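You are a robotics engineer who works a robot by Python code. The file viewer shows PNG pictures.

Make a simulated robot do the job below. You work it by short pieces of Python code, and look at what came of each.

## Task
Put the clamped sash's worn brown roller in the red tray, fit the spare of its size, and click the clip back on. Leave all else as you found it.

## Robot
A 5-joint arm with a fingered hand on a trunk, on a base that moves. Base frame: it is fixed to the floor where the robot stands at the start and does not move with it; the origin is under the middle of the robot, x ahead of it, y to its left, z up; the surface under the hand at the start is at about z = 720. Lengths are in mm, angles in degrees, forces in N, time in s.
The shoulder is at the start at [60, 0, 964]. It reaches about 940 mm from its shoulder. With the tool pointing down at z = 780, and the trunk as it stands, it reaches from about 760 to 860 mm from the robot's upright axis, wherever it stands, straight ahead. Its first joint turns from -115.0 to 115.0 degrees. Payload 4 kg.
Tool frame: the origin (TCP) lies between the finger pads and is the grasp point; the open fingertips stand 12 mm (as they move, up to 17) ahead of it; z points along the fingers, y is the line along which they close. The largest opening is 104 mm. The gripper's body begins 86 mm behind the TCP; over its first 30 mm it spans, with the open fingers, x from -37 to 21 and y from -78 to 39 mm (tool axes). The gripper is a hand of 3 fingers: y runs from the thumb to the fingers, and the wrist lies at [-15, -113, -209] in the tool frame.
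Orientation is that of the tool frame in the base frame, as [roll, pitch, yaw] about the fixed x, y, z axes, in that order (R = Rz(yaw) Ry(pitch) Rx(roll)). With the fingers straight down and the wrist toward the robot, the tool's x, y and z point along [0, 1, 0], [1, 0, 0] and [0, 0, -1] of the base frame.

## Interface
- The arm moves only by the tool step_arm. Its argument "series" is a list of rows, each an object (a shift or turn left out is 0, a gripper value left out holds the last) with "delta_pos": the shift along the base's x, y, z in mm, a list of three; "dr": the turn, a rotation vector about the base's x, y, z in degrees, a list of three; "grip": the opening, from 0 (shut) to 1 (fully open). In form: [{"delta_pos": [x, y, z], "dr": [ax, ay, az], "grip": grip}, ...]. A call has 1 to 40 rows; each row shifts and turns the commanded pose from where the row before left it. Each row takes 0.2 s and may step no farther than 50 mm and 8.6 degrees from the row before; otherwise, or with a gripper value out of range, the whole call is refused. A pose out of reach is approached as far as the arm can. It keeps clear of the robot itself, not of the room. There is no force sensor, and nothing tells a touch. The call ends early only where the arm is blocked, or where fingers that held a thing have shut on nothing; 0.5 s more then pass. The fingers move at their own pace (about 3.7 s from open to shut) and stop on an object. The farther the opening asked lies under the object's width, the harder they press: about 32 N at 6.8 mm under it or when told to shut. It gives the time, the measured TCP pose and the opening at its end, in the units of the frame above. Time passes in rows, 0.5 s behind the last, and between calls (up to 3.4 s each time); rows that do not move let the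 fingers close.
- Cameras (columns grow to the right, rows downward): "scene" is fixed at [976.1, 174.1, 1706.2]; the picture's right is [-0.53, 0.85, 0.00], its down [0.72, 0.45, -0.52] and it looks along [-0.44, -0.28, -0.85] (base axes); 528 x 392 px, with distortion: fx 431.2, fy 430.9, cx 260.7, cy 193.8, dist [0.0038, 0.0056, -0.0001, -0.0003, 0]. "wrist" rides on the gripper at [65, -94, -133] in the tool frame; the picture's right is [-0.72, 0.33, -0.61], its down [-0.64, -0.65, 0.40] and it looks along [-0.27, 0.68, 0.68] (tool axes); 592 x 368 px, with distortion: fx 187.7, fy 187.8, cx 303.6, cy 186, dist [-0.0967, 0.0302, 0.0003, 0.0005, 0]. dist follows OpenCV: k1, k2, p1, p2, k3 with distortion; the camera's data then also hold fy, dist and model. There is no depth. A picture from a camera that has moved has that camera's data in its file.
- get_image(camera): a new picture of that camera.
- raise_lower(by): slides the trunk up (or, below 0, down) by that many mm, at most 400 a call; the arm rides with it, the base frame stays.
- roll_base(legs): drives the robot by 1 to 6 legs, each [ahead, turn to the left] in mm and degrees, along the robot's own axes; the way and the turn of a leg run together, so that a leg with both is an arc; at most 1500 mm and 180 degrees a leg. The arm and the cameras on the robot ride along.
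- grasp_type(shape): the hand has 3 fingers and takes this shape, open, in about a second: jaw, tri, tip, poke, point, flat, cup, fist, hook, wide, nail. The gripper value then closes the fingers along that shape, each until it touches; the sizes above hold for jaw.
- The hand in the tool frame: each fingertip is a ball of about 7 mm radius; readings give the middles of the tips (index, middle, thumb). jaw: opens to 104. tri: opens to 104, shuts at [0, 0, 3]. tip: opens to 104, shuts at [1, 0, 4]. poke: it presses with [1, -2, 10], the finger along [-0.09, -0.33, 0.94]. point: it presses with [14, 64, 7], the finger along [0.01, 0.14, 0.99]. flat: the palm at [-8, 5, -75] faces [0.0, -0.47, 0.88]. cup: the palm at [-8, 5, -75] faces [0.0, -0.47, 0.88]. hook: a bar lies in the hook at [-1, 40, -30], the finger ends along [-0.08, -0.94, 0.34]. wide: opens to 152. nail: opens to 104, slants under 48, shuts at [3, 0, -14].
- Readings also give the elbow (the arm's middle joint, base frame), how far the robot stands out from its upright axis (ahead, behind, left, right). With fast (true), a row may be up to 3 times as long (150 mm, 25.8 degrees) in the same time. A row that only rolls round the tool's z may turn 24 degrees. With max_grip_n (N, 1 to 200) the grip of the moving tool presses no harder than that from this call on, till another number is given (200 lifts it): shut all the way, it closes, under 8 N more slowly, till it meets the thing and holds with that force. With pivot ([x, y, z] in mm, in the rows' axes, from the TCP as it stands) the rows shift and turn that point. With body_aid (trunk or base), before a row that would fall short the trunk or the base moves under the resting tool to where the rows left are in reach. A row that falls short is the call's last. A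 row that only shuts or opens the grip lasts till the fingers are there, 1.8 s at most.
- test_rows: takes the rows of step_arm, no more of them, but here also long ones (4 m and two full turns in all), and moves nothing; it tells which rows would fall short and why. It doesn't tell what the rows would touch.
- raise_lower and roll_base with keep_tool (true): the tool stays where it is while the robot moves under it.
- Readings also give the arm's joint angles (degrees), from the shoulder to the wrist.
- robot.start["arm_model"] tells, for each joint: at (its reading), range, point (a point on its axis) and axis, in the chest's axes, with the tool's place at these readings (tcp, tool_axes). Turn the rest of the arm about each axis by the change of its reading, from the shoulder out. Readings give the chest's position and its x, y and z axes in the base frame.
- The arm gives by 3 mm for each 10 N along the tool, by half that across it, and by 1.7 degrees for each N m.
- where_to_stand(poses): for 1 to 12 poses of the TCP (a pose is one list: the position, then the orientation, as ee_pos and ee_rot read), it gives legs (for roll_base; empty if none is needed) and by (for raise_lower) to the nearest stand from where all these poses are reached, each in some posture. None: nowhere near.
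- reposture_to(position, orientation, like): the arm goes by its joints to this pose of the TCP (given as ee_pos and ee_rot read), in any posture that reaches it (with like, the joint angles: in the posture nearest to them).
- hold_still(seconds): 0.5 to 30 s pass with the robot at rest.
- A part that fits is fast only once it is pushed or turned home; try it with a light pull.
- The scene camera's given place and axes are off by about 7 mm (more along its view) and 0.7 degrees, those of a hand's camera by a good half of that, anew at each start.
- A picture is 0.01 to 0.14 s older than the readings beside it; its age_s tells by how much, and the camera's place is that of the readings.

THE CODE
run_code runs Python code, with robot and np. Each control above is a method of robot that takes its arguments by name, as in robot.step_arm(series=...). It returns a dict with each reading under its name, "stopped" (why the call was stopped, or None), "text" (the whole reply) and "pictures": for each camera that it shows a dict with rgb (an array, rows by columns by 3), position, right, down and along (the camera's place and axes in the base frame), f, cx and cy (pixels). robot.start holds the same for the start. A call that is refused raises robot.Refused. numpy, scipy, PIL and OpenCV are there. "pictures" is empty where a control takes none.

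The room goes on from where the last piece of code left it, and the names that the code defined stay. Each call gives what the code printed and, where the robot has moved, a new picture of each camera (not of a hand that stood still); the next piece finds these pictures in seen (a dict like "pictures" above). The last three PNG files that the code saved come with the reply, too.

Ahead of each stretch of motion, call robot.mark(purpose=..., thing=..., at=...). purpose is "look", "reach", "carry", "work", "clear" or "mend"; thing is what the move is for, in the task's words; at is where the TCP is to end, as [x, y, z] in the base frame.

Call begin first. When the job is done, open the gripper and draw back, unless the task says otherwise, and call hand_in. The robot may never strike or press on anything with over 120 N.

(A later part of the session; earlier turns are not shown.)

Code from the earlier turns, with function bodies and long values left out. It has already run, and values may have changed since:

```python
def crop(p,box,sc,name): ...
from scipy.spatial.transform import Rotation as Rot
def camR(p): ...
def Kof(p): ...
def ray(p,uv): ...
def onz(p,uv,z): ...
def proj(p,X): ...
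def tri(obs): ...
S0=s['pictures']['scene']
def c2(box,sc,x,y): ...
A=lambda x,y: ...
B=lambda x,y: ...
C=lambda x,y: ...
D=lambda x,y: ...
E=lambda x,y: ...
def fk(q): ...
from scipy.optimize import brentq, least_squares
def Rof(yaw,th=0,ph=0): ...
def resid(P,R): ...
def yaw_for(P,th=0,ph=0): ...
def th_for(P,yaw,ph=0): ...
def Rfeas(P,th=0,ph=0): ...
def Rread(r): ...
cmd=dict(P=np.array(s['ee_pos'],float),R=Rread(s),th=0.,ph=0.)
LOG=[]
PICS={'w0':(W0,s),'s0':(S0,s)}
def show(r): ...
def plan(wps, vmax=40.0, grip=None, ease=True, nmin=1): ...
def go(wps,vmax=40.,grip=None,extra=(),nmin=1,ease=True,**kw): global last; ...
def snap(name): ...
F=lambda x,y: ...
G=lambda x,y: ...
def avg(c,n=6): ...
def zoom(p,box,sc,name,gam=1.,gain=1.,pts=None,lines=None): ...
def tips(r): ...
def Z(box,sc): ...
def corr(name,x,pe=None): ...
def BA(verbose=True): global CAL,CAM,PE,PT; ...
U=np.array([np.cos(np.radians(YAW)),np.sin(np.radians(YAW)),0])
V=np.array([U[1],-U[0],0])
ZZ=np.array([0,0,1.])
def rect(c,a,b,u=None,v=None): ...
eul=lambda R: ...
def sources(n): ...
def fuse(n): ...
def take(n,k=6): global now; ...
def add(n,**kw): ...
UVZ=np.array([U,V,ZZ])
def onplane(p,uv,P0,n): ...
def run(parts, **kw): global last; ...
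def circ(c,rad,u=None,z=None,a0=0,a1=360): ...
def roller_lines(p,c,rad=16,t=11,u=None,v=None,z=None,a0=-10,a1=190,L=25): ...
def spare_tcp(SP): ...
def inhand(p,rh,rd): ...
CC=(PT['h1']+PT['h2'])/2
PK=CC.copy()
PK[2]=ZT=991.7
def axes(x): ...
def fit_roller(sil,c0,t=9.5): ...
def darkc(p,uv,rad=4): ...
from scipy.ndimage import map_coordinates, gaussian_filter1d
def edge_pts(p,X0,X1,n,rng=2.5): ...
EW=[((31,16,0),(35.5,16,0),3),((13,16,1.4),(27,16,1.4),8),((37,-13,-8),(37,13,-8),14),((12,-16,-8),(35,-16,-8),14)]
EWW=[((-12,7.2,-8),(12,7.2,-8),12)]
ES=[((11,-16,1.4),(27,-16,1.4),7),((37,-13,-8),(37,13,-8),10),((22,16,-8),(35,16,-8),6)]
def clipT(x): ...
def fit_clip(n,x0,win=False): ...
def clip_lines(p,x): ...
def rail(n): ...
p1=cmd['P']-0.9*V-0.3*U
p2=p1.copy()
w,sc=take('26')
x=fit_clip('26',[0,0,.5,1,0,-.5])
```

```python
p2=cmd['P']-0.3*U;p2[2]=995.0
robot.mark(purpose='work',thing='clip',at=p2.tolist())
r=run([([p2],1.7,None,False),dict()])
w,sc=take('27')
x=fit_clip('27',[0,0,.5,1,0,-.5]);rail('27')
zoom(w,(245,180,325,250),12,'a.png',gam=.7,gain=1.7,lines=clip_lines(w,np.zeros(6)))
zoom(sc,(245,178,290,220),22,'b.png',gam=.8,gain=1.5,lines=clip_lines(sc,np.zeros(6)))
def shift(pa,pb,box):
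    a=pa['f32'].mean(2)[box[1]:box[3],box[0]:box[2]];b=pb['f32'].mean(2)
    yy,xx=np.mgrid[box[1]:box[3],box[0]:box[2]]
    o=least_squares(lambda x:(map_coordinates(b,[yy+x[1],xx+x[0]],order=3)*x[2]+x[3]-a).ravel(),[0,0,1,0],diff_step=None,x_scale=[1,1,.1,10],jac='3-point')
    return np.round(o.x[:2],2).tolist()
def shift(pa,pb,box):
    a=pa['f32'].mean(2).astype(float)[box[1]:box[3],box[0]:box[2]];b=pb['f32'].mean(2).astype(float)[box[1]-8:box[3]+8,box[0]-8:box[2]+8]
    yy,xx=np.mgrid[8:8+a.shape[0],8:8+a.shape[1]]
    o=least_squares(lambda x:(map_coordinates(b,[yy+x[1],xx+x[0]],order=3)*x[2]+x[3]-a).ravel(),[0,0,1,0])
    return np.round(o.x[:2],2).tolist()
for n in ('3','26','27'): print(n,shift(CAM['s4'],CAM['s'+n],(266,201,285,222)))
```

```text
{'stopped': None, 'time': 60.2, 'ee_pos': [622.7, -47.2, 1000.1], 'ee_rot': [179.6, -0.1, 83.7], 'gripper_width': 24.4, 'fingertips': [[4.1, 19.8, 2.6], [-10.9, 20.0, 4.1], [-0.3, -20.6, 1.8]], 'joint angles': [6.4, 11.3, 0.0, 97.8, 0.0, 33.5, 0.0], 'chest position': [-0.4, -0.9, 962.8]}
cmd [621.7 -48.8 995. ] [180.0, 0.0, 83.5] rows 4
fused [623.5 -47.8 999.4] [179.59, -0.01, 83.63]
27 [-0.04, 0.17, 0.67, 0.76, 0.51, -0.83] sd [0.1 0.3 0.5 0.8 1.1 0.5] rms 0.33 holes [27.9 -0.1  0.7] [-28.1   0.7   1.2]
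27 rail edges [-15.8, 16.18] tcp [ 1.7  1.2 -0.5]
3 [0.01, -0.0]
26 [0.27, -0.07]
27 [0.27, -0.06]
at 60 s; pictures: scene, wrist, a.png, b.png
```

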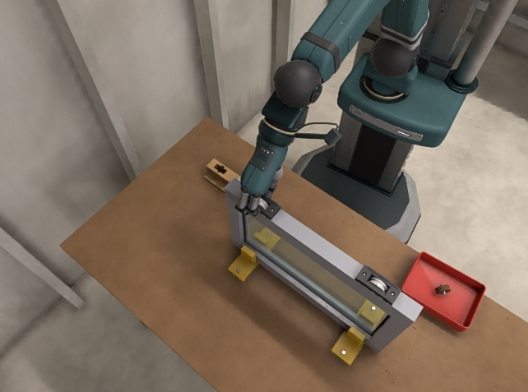

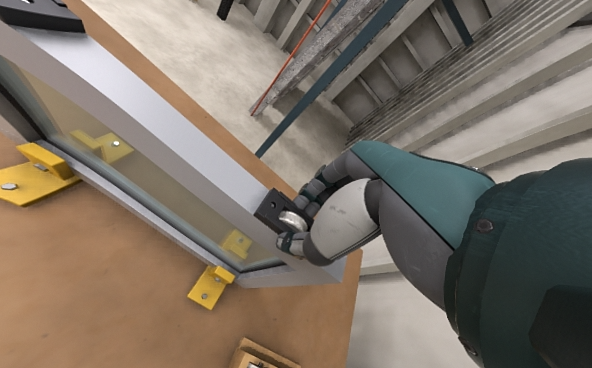

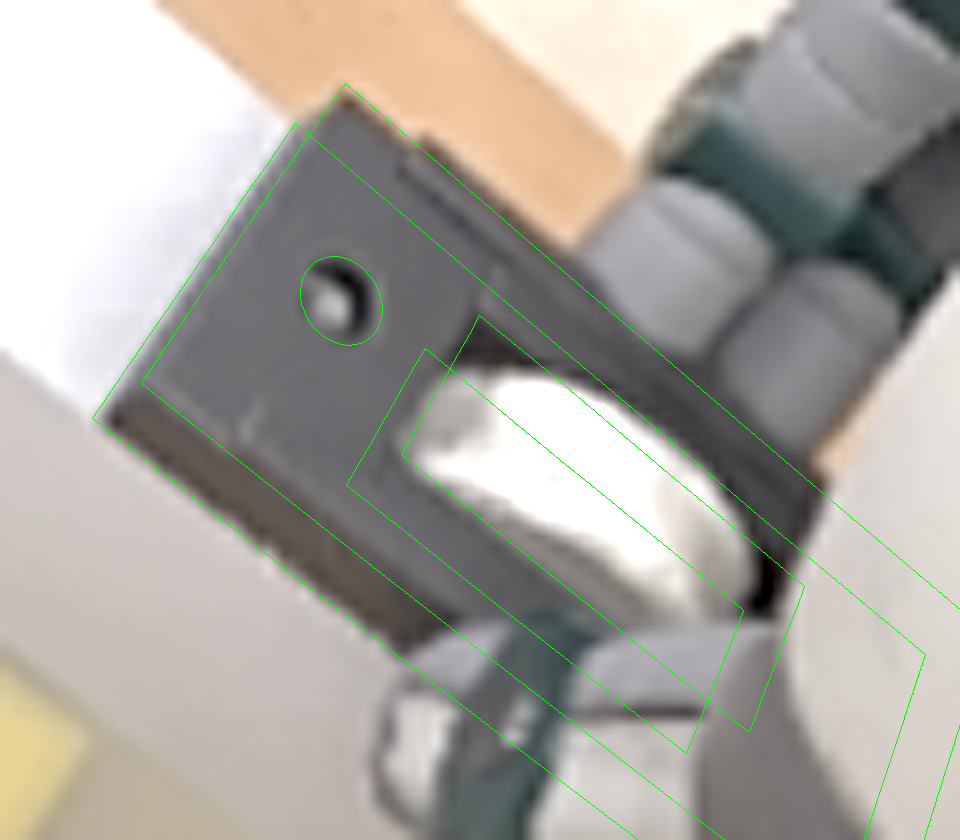

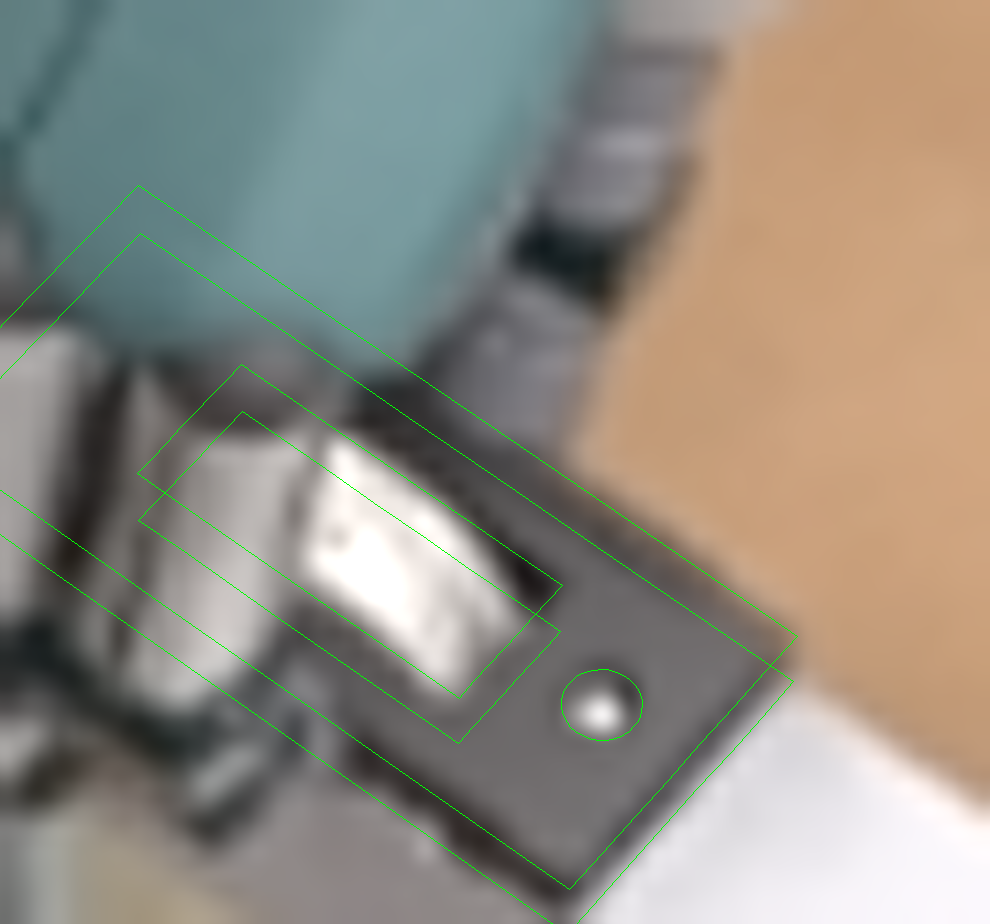

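```python
p2=cmd['P'].copy();p2[2]=1003.0
robot.mark(purpose='work',thing='clip (light pull to check it)',at=p2.tolist())
r=run([([p2],2,None,False),dict()])
w,sc=take('28')
x=fit_clip('28',[0,0,.5,1,0,-.5]);rail('28')
zoom(w,(245,180,325,250),12,'a.png',gam=.7,gain=1.7,lines=clip_lines(w,np.zeros(6)))
zoom(sc,(245,178,290,220),22,'b.png',gam=.8,gain=1.5,lines=clip_lines(sc,np.zeros(6)))
for n in ('26','27','28'): print(n,'clip',shift(CAM['s4'],CAM['s'+n],(266,201,285,222)),'hand',shift(CAM['s26'],CAM['s'+n],(245,135,285,185)),'wrist',shift(CAM['s26'],CAM['s'+n],(268,55,325,110)),'rail in wrist',shift(CAM['w26'],CAM['w'+n],(20,5,95,45)))
print(proj(sc,[CC,CC+ZZ])[1]-proj(sc,CC)[0],r['chest axes'])
```

```text
{'stopped': None, 'time': 61.5, 'ee_pos': [622.8, -48.1, 1000.0], 'ee_rot': [180.0, 0.1, 83.6], 'gripper_width': 24.4, 'fingertips': [[4.1, 19.8, 2.6], [-10.9, 20.0, 4.1], [-0.3, -20.6, 1.8]], 'joint angles': [6.4, 11.3, 0.0, 97.4, 0.0, 34.3, 0.0], 'chest position': [0.5, 0.5, 963.9]}
cmd [ 621.7  -48.8 1003. ] [180.0, 0.0, 83.5] rows 6
fused [ 622.7  -48.  1001.5] [-179.99, 0.03, 83.6]
28 [-0.53, -0.01, 0.6, 2.0, 0.63, -0.77] sd [0.1 0.3 0.5 0.9 1.1 0.5] rms 0.38 holes [27.4 -0.1  0.5] [-28.6   0.6   1.2]
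28 rail edges [-16.05, 16.16] tcp [1.4 0.3 1.6]
26 clip [0.27, -0.07] hand [0.0, 0.0] wrist [0.0, 0.0] rail in wrist [0.0, 0.0]
27 clip [0.27, -0.06] hand [0.15, 0.12] wrist [0.19, 0.24] rail in wrist [0.0, 0.0]
28 clip [0.27, -0.07] hand [-0.13, 0.03] wrist [-0.19, -0.03] rail in wrist [0.0, 0.0]
[-0.  -0.3] [[1.0, 0.0, -0.0002], [0.0, 1.0, 0.0], [0.0002, 0.0, 1.0]]
at 62 s; pictures: scene, wrist, a.png, b.png
```

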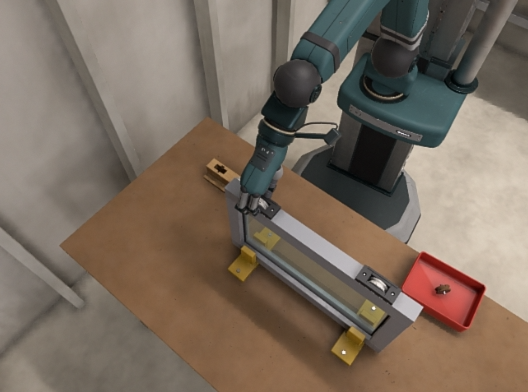

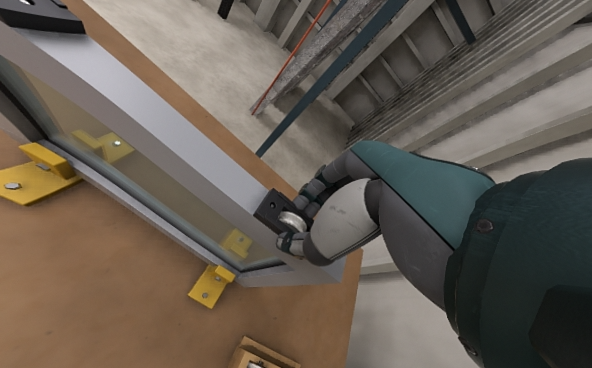

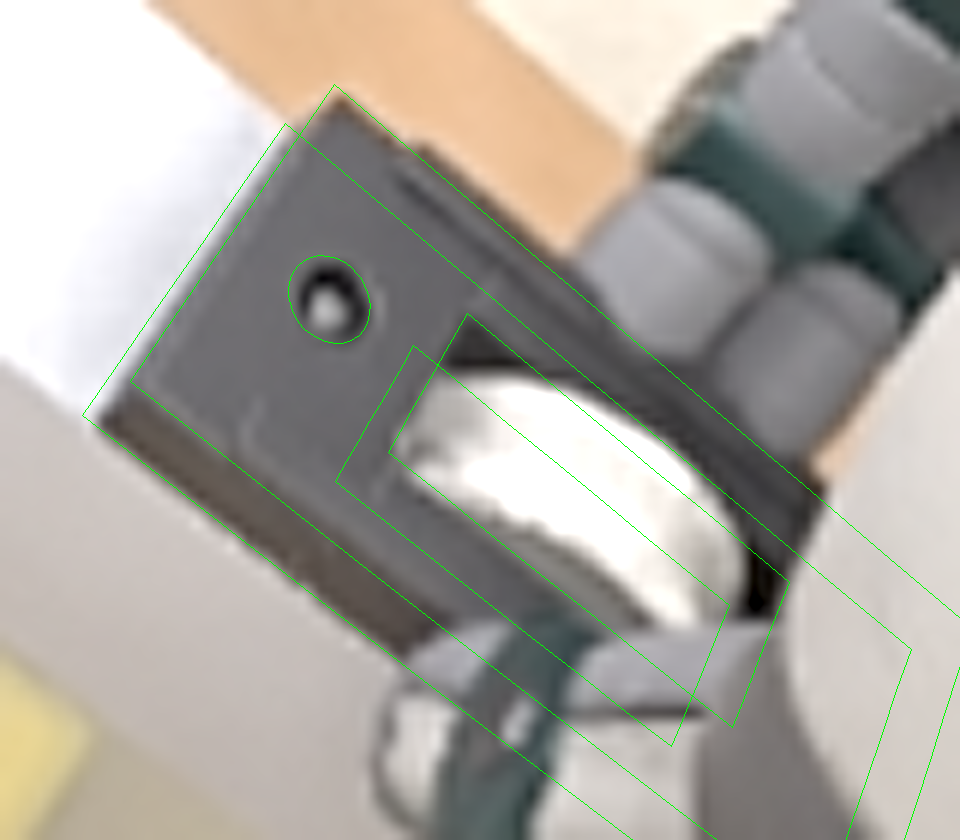

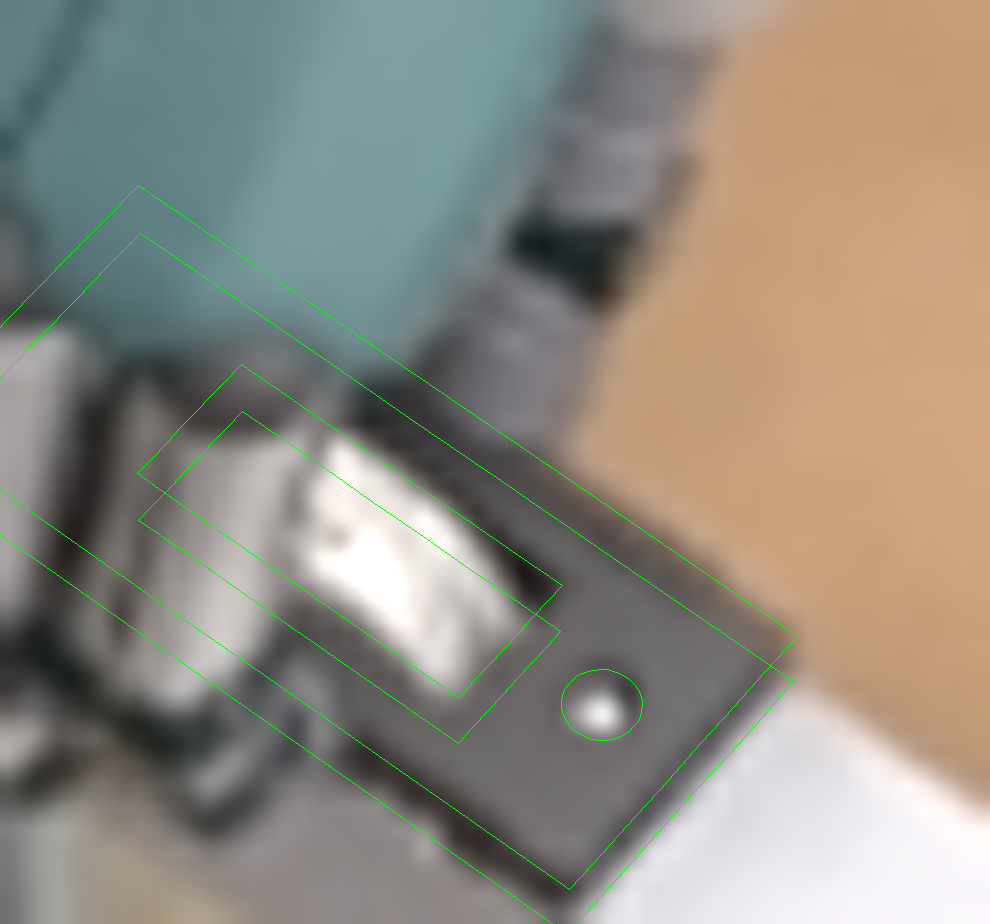

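```python
for c_,r_ in LOG:
    P_,R_=fk(r_['joint angles'])
    print(r_['time'],c_['P'],'fk-cmd',P_+[0,0,964]-c_['P'],'ee-cmd',np.array(r_['ee_pos'])-c_['P'],r_['chest axes'][0],r_['chest position'],round(sum(r_['joint angles'][1:6]),1),r_['elbow'])
for dz in (0,.25,.5,.75): print(dz,robot.test_rows(series=[dict(delta_pos=[0,0,dz])])['text'])
```

```text
2.1 [ 610. -150. 1110.] fk-cmd [ 0.4  0.7 -0.3] ee-cmd [ 1.7  0.9 -1.1] [1.0, 0.0, 0.0] [0.9, -0.4, 964.3] 143.2 [155.9, -28.7, 1288.7]
3.9 [ 619.  -49. 1040.] fk-cmd [-0.6 -0.5 -0.3] ee-cmd [-0.3 -0.5 -0.4] [1.0, 0.0, 0.0] [0.9, -0.3, 964.3] 143.1 [150.1, -10.5, 1292.0]
5.4 [ 622.4  -48.8 1000.5] fk-cmd [ 1.2 -0.3 -0.4] ee-cmd [ 1.8 -0.6 -2. ] [1.0, 0.0, 0.0] [0.9, -0.3, 964.2] 143.1 [162.3, -13.2, 1291.5]
7.1 [ 621.6  -48.7 1001.2] fk-cmd [0.5 0.8 0.1] ee-cmd [ 0.1  1.4 -0.1] [1.0, 0.0001, -0.0002] [1.1, -0.3, 964.2] 143.1 [162.4, -11.5, 1288.1]
9.4 [ 621.6  -48.7 1026. ] fk-cmd [-0.   0.9  0.7] ee-cmd [ 0.8 -0.2 -0.2] [1.0, 0.0, 0.0] [0.9, -0.3, 964.2] 143.1 [157.1, -12.4, 1291.0]
12.0 [ 633.9   45.5 1000.8] fk-cmd [-0.1 -0.2  0.9] ee-cmd [0.1 0.1 0.9] [1.0, 0.0, 0.0] [0.9, -0.3, 964.3] 143.0 [172.2, 7.2, 1284.6]
13.1 [ 633.9   45.5 1000.8] fk-cmd [-0.  -0.2 -0. ] ee-cmd [0.1 0.1 0.6] [1.0, 0.0, 0.0] [0.9, -0.3, 964.2] 143.1 [175.2, 8.3, 1285.8]
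15.2 [ 622.2  -49.5 1032. ] fk-cmd [0.9 0.8 0.7] ee-cmd [ 0.3  1.2 -0.5] [1.0, 0.0, -0.0002] [1.1, -0.3, 964.2] 142.9 [154.5, -9.8, 1289.7]
20.7 [ 622.2  -50.  1003.5] fk-cmd [0.6 1.2 0.8] ee-cmd [ 0.2  0.6 -1.8] [1.0, 0.0, 0.0] [0.9, -0.3, 964.2] 142.9 [160.7, -10.7, 1289.2]
22.4 [ 622.2  -50.  1003.5] fk-cmd [0.5 1.2 0.2] ee-cmd [ 0.2  0.5 -2. ] [1.0, 0.0, -0.0001] [1.0, -0.4, 964.2] 142.9 [160.7, -10.7, 1289.2]
24.1 [ 622.2  -50.  1035.5] fk-cmd [ 0.7  1.2 -0.2] ee-cmd [ 0.5  1.7 -0.7] [1.0, 0.0, 0.0] [0.9, -0.3, 964.2] 142.9 [156.9, -6.5, 1287.8]
27.6 [472.6 352.9 780. ] fk-cmd [-0.6  0.2 -1.8] ee-cmd [ 0.  -0.3 -2.7] [1.0, 0.0, 0.0] [0.9, -0.3, 964.3] 143.1 [206.2, 117.2, 1247.9]
28.8 [472.6 352.9 756.5] fk-cmd [0.9 1.5 1. ] ee-cmd [0.5 2.5 0.2] [1.0, 0.0, 0.0002] [0.7, -0.4, 964.3] 143.0 [216.9, 126.2, 1239.4]
30.3 [472.6 352.9 756.5] fk-cmd [0.9 1.5 0.2] ee-cmd [ 1.4  1.4 -1.4] [1.0, 0.0, 0.0] [0.9, -0.2, 964.2] 143.0 [216.9, 126.2, 1239.4]
34.7 [ 473.8 -266.3  812.5] fk-cmd [-0.5  3.6  0.7] ee-cmd [-0.8  3.3  0.1] [1.0, 0.0, 0.0] [0.9, -0.4, 964.2] 138.3 [165.7, -65.9, 1282.1]
36.2 [ 473.9 -269.   774.5] fk-cmd [ 0.4  0.2 -0. ] ee-cmd [ 0.1  0.  -0.3] [1.0, 0.0, -0.0001] [1.0, -0.5, 964.2] 138.2 [196.0, -83.3, 1264.4]
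38.3 [ 474.2 -266.8  774.5] fk-cmd [ 0.8  1.9 -0.5] ee-cmd [ 0.3  2.3 -2. ] [1.0, 0.0, -0.0002] [1.1, -0.4, 964.3] 138.2 [195.0, -84.2, 1266.4]
39.9 [ 474.2 -266.8  806.5] fk-cmd [ 1.   1.8 -0.1] ee-cmd [ 0.9  1.  -0.9] [1.0, 0.0, 0.0] [0.9, -0.4, 964.2] 138.2 [172.5, -71.3, 1279.4]
43.3 [ 622.   -52.9 1028. ] fk-cmd [-0.3  1.1 -0.5] ee-cmd [-0.2  2.  -1.7] [1.0, 0.0, 0.0] [0.9, -0.3, 964.3] 143.0 [158.7, -12.0, 1291.3]
44.7 [ 623.5  -53.3 1013. ] fk-cmd [-0.1  2.3 -0.2] ee-cmd [ 0.8  3.1 -1.1] [1.0, 0.0, 0.0] [0.9, -0.3, 964.2] 143.0 [160.3, -11.7, 1290.7]
45.7 [ 623.5  -53.7 1003.3] fk-cmd [0.3 1.6 0.2] ee-cmd [ 1.4  0.7 -0.5] [1.0, 0.0, 0.0001] [0.8, -0.3, 964.3] 143.0 [163.0, -13.3, 1288.2]
47.0 [ 623.5  -53.7 1003.3] fk-cmd [0.7 1.6 0.4] ee-cmd [ 0.7  1.9 -0.1] [1.0, 0.0, 0.0] [0.9, -0.3, 964.2] 142.9 [163.0, -13.3, 1288.2]
49.2 [ 632.8   45.6 1030. ] fk-cmd [ 0.3  1.5 -0.8] ee-cmd [ 1.4  0.8 -1.3] [1.0, 0.0, -0.0001] [0.9, -0.3, 964.2] 143.0 [167.1, 7.9, 1287.1]
53.0 [ 632.5   44.9 1001.4] fk-cmd [0.5 2.3 0.5] ee-cmd [ 1.1  1.8 -0.6] [1.0, 0.0, -0.0001] [1.0, -0.3, 964.2] 143.0 [173.0, 4.5, 1284.3]
54.6 [ 632.5   43.9 1001.2] fk-cmd [0.4 2.2 0.1] ee-cmd [-0.1  1.6  0.4] [1.0, 0.0, 0.0] [0.9, -0.3, 964.2] 143.0 [171.2, 6.1, 1286.9]
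56.8 [ 621.6  -48.7 1020. ] fk-cmd [-0.4  1.   0.3] ee-cmd [-0.7  0.9 -0.9] [1.0, 0.0, 0.0] [0.9, -0.4, 964.3] 142.9 [156.5, -12.9, 1292.2]
57.7 [ 622.7  -48.3 1009.5] fk-cmd [ 1.3  1.3 -0.3] ee-cmd [ 1.4  1.2 -1. ] [1.0, 0.0, -0.0002] [1.1, -0.3, 964.2] 142.9 [161.3, -10.2, 1290.7]
59.1 [ 621.7  -48.5 1000. ] fk-cmd [1.1 1.6 1.1] ee-cmd [ 1.5  1.9 -0.1] [1.0, 0.0, 0.0002] [0.7, -0.4, 964.3] 142.9 [162.3, -9.7, 1288.1]
60.2 [621.7 -48.8 995. ] fk-cmd [1.8 0.8 5.5] ee-cmd [1.  1.6 5.1] [1.0, 0.0, 0.0009] [-0.4, -0.9, 962.8] 142.6 [162.3, -9.7, 1288.1]
61.5 [ 621.7  -48.8 1003. ] fk-cmd [ 1.   0.9 -0.9] ee-cmd [ 1.1  0.7 -3. ] [1.0, 0.0, -0.0002] [0.5, 0.5, 963.9] 143.0 [162.3, -9.7, 1288.1]
0 every row is in reach
fingertips at the last pose, as now bent (base frame): [[643.0, -45.0, 999.0], [641.0, -60.0, 998.0], [603.0, -45.0, 1000.0]]
0.25 every row is in reach
fingertips at the last pose, as now bent (base frame): [[643.0, -45.0, 999.0], [641.0, -60.0, 998.0], [603.0, -45.0, 1000.0]]
0.5 every row is in reach
fingertips at the last pose, as now bent (base frame): [[643.0, -45.0, 999.0], [641.0, -60.0, 998.0], [603.0, -45.0, 1000.0]]
0.75 every row is in reach
fingertips at the last pose, as now bent (base frame): [[643.0, -45.0, 1000.0], [641.0, -60.0, 999.0], [603.0, -45.0, 1001.0]]
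at 62 s; pictures: scene, wrist
```

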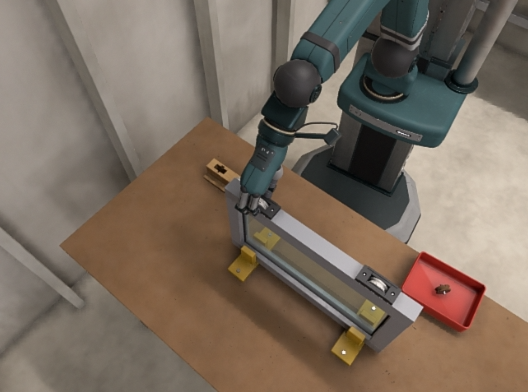

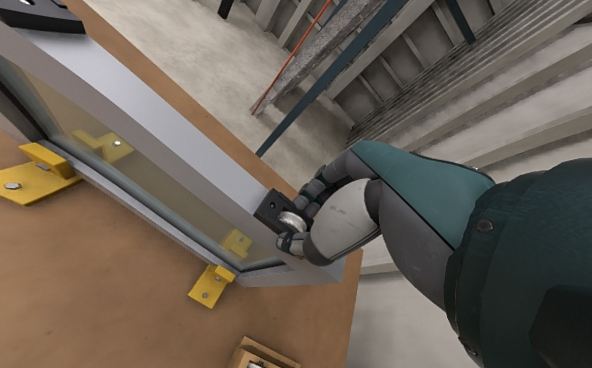

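```python
for n in ('24','26','27','28'): print(n,'clip in hand',shift(CAM['w25'],CAM['w'+n],(276,193,290,204)),'index',shift(CAM['w25'],CAM['w'+n],(301,182,320,200)),'thumb',shift(CAM['w25'],CAM['w'+n],(280,236,305,250)))
for n in ('26','27','28'): print(n,'roller/clip',shift(CAM['s26'],CAM['s'+n],(266,201,285,222)),'2nd clip in wrist',shift(CAM['w26'],CAM['w'+n],(30,9,95,45)),'forearm',shift(CAM['s26'],CAM['s'+n],(300,9,360,60)),'wrist joint',shift(CAM['s26'],CAM['s'+n],(272,58,318,100)))
```

```text
24 clip in hand [0.01, 0.0] index [-0.02, 0.0] thumb [0.01, -0.01]
26 clip in hand [0.36, 0.06] index [0.01, -0.02] thumb [0.03, 0.09]
27 clip in hand [0.71, -0.13] index [0.05, -0.05] thumb [0.04, 0.11]
28 clip in hand [0.07, 0.04] index [0.01, -0.02] thumb [0.03, 0.09]
26 roller/clip [0.0, 0.0] 2nd clip in wrist [0.0, 0.0] forearm [0.0, 0.0] wrist joint [0.0, 0.0]
27 roller/clip [0.0, 0.01] 2nd clip in wrist [-0.57, -1.17] forearm [0.13, 0.26] wrist joint [0.25, 0.26]
28 roller/clip [-0.0, 0.0] 2nd clip in wrist [0.1, 0.34] forearm [-0.11, -0.06] wrist joint [-0.24, -0.05]
at 62 s; pictures: none, as the robot has not moved
```

```python
p2=cmd['P'].copy();p2[2]=1004.3
robot.mark(purpose='work',thing='clip (light pull to check it)',at=p2.tolist())
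r=run([([p2],2,None,False),dict()])
w,sc=take('29')
print(r['chest axes'],fk(r['joint angles'])[0]+[0,0,964]-cmd['P'])
n='29'
print(n,'clip in hand',shift(CAM['w25'],CAM['w'+n],(276,193,290,204)))
print(n,'clip',shift(CAM['s26'],CAM['s'+n],(266,201,285,222)),'2nd clip in wrist',shift(CAM['w26'],CAM['w'+n],(30,9,95,45)),'forearm',shift(CAM['s26'],CAM['s'+n],(300,9,360,60)),'wrist joint',shift(CAM['s26'],CAM['s'+n],(272,58,318,100)))
zoom(w,(245,180,325,250),12,'a.png',gam=.7,gain=1.7)
```

```text
{'stopped': None, 'time': 62.1, 'ee_pos': [622.9, -47.7, 1000.3], 'ee_rot': [180.0, 0.1, 83.6], 'gripper_width': 24.1, 'fingertips': [[4.1, 19.8, 2.6], [-12.2, 20.4, 3.5], [-0.9, -20.9, 1.3]], 'joint angles': [6.3, 11.3, 0.0, 97.4, 0.0, 34.3, 0.0], 'chest position': [0.6, 0.6, 964.0]}
cmd [ 621.7  -48.8 1004.3] [180.0, 0.0, 83.5] rows 2
fused [ 622.7  -47.2 1001.7] [-180.0, 0.02, 83.67]
[[1.0, 0.0001, -0.0003], [-0.0001, 1.0, -0.0001], [0.0003, 0.0001, 1.0]] [ 1.   1.9 -2.2]
29 clip in hand [0.71, 0.86]
29 clip [-0.0, -0.0] 2nd clip in wrist [0.82, 1.47] forearm [0.03, -0.09] wrist joint [-0.06, -0.07]
at 62 s; pictures: scene, wrist, a.png
```

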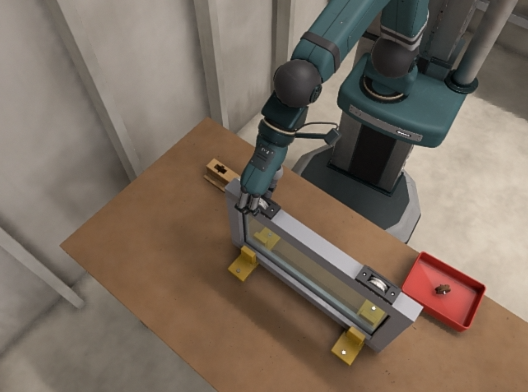

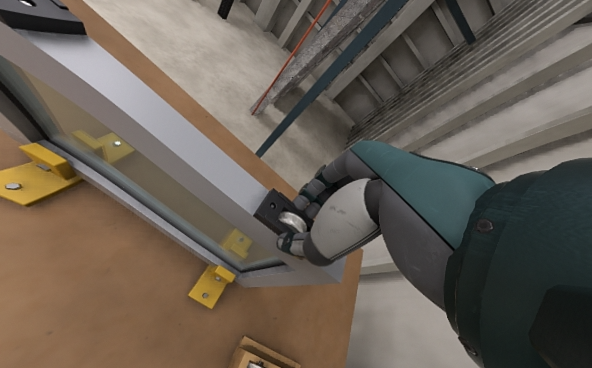

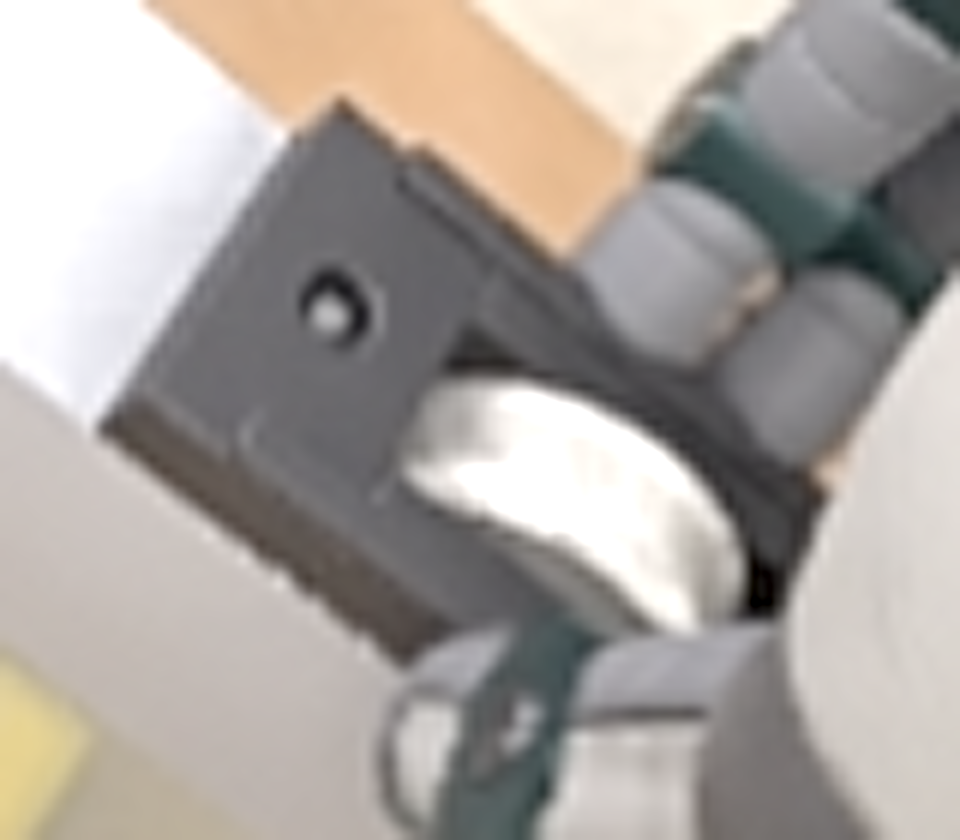

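```python
end=[585,-100,1110]
robot.mark(purpose='clear',thing='clip',at=end)
p1=cmd['P'].copy();p1[2]=1002.0;a=p1.copy();a[2]=1035
r=run([([p1],5,0.4,False),dict(grip=0.55),([a,end],30,1.0,True)])
w,sc=take('30')
uv=proj(w,CC)[0].astype(int);print(uv)
zoom(w,(uv[0]-55,uv[1]-45,uv[0]+55,uv[1]+45),9,'a.png',gam=.8,gain=1.3)
zoom(sc,(190,140,310,240),8,'b.png')
zoom(sc,(340,240,500,345),6,'c.png')
for k in ('s0',): PICS[k][0]['f32']=PICS[k][0]['rgb'].astype(np.float32)
print('clip',shift(S0,sc,(266,201,285,222)),shift(S0,sc,(238,184,254,202)),'tray',shift(S0,sc,(455,275,492,338)),'rack',shift(S0,sc,(200,155,214,182)))
```

```text
{'stopped': None, 'time': 65.0, 'ee_pos': [586.3, -99.0, 1111.3], 'ee_rot': [179.8, -0.1, 77.5], 'gripper_width': 98.7, 'fingertips': [[6.8, 58.6, 3.0], [-10.8, 58.9, 3.7], [-0.8, -58.9, 2.6]], 'joint angles': [12.3, 4.7, 0.0, 88.2, 0.0, 49.8, 0.1], 'chest position': [0.3, 0.5, 964.0]}
cmd [ 585. -100. 1110.] [180.0, 0.0, 77.6] rows 9
fused [ 586.7  -99.1 1110. ] [179.72, -0.06, 77.62]
[223 205]
clip [0.32, -0.07] [-0.11, 0.05] tray [0.01, 0.01] rack [-0.06, 0.13]
at 65 s; pictures: scene, wrist, a.png, b.png, c.png
```

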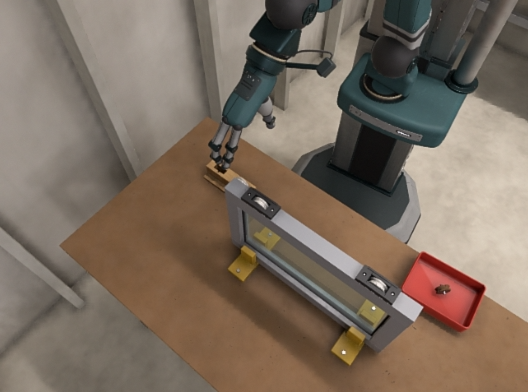

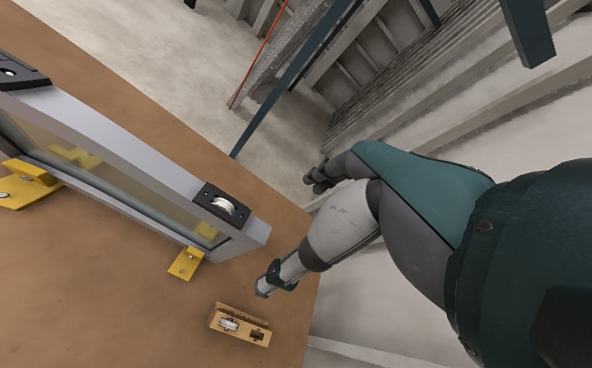

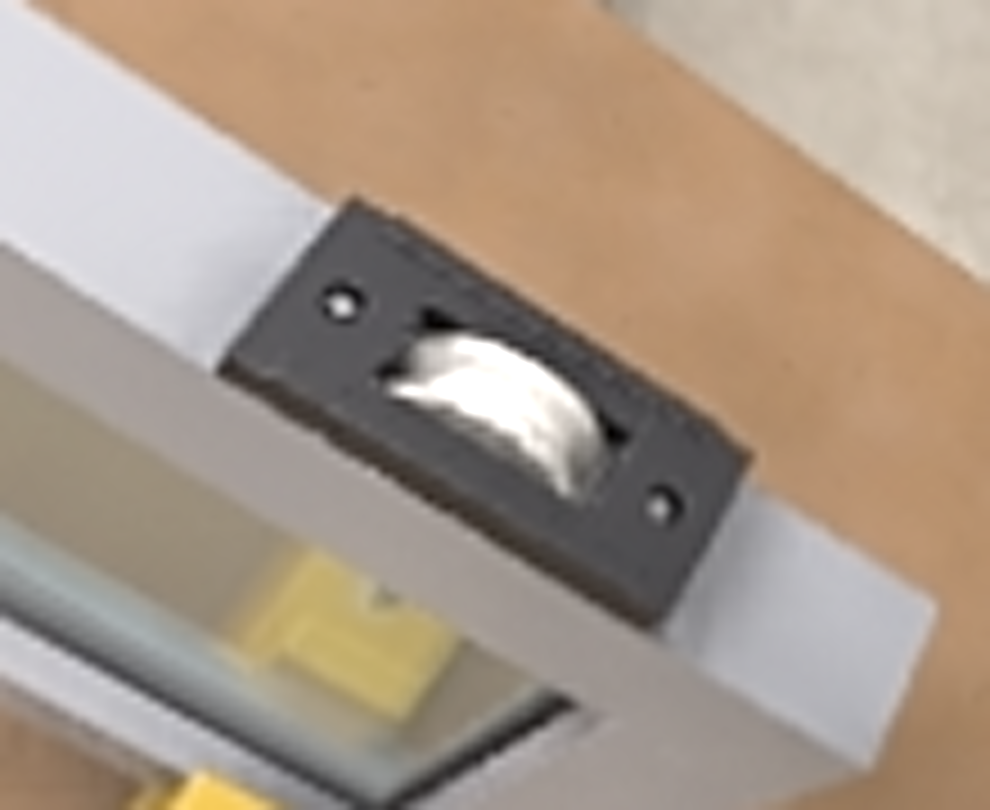

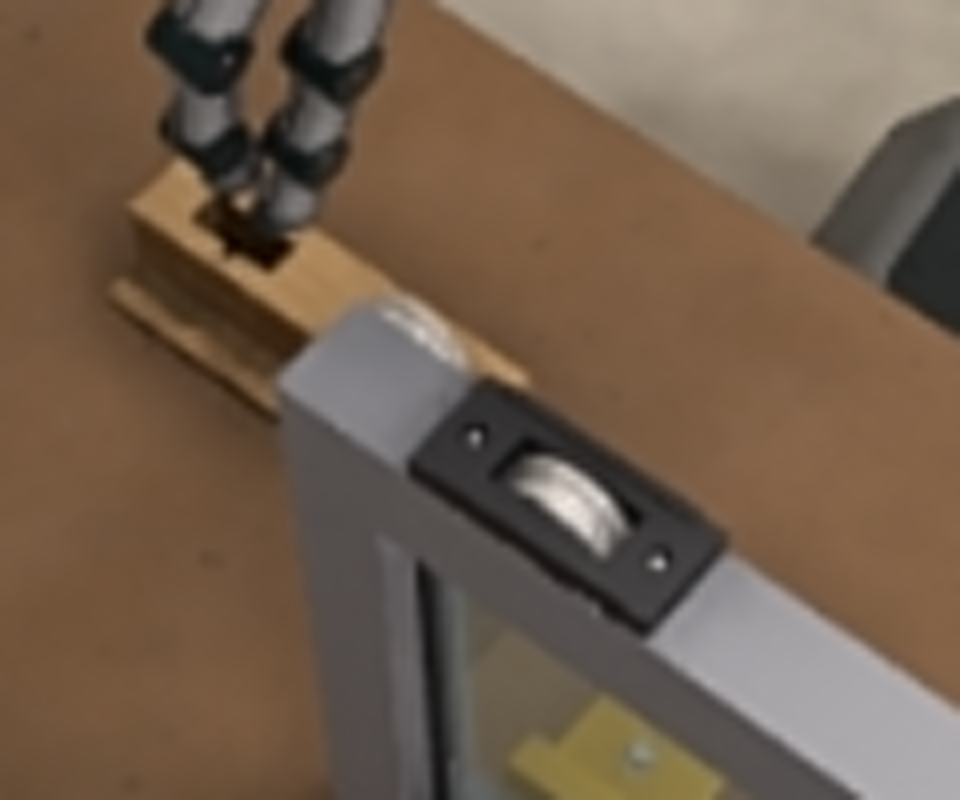

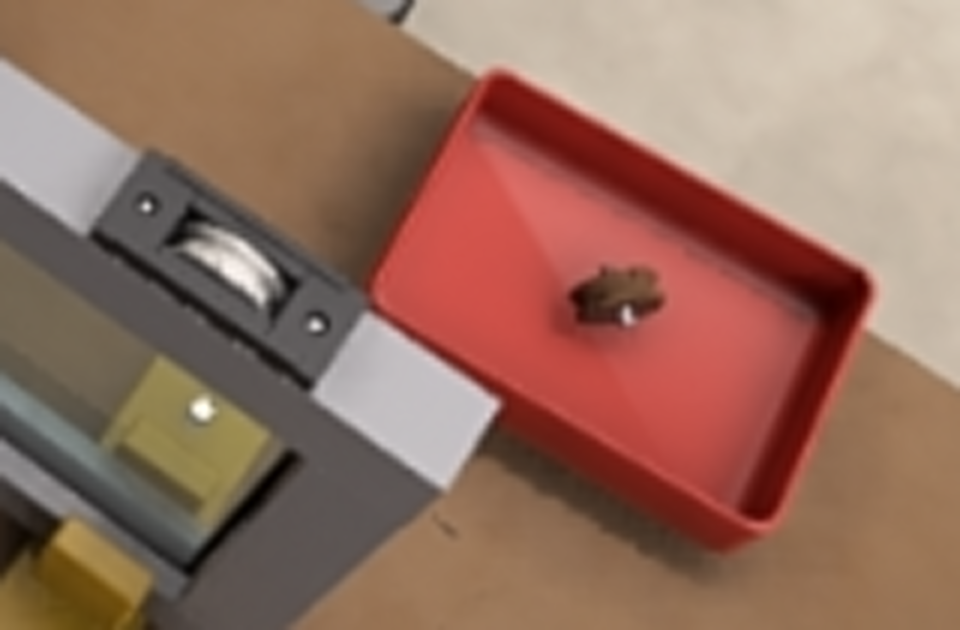

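Request:
hand_in()

```text
Handed in.
```

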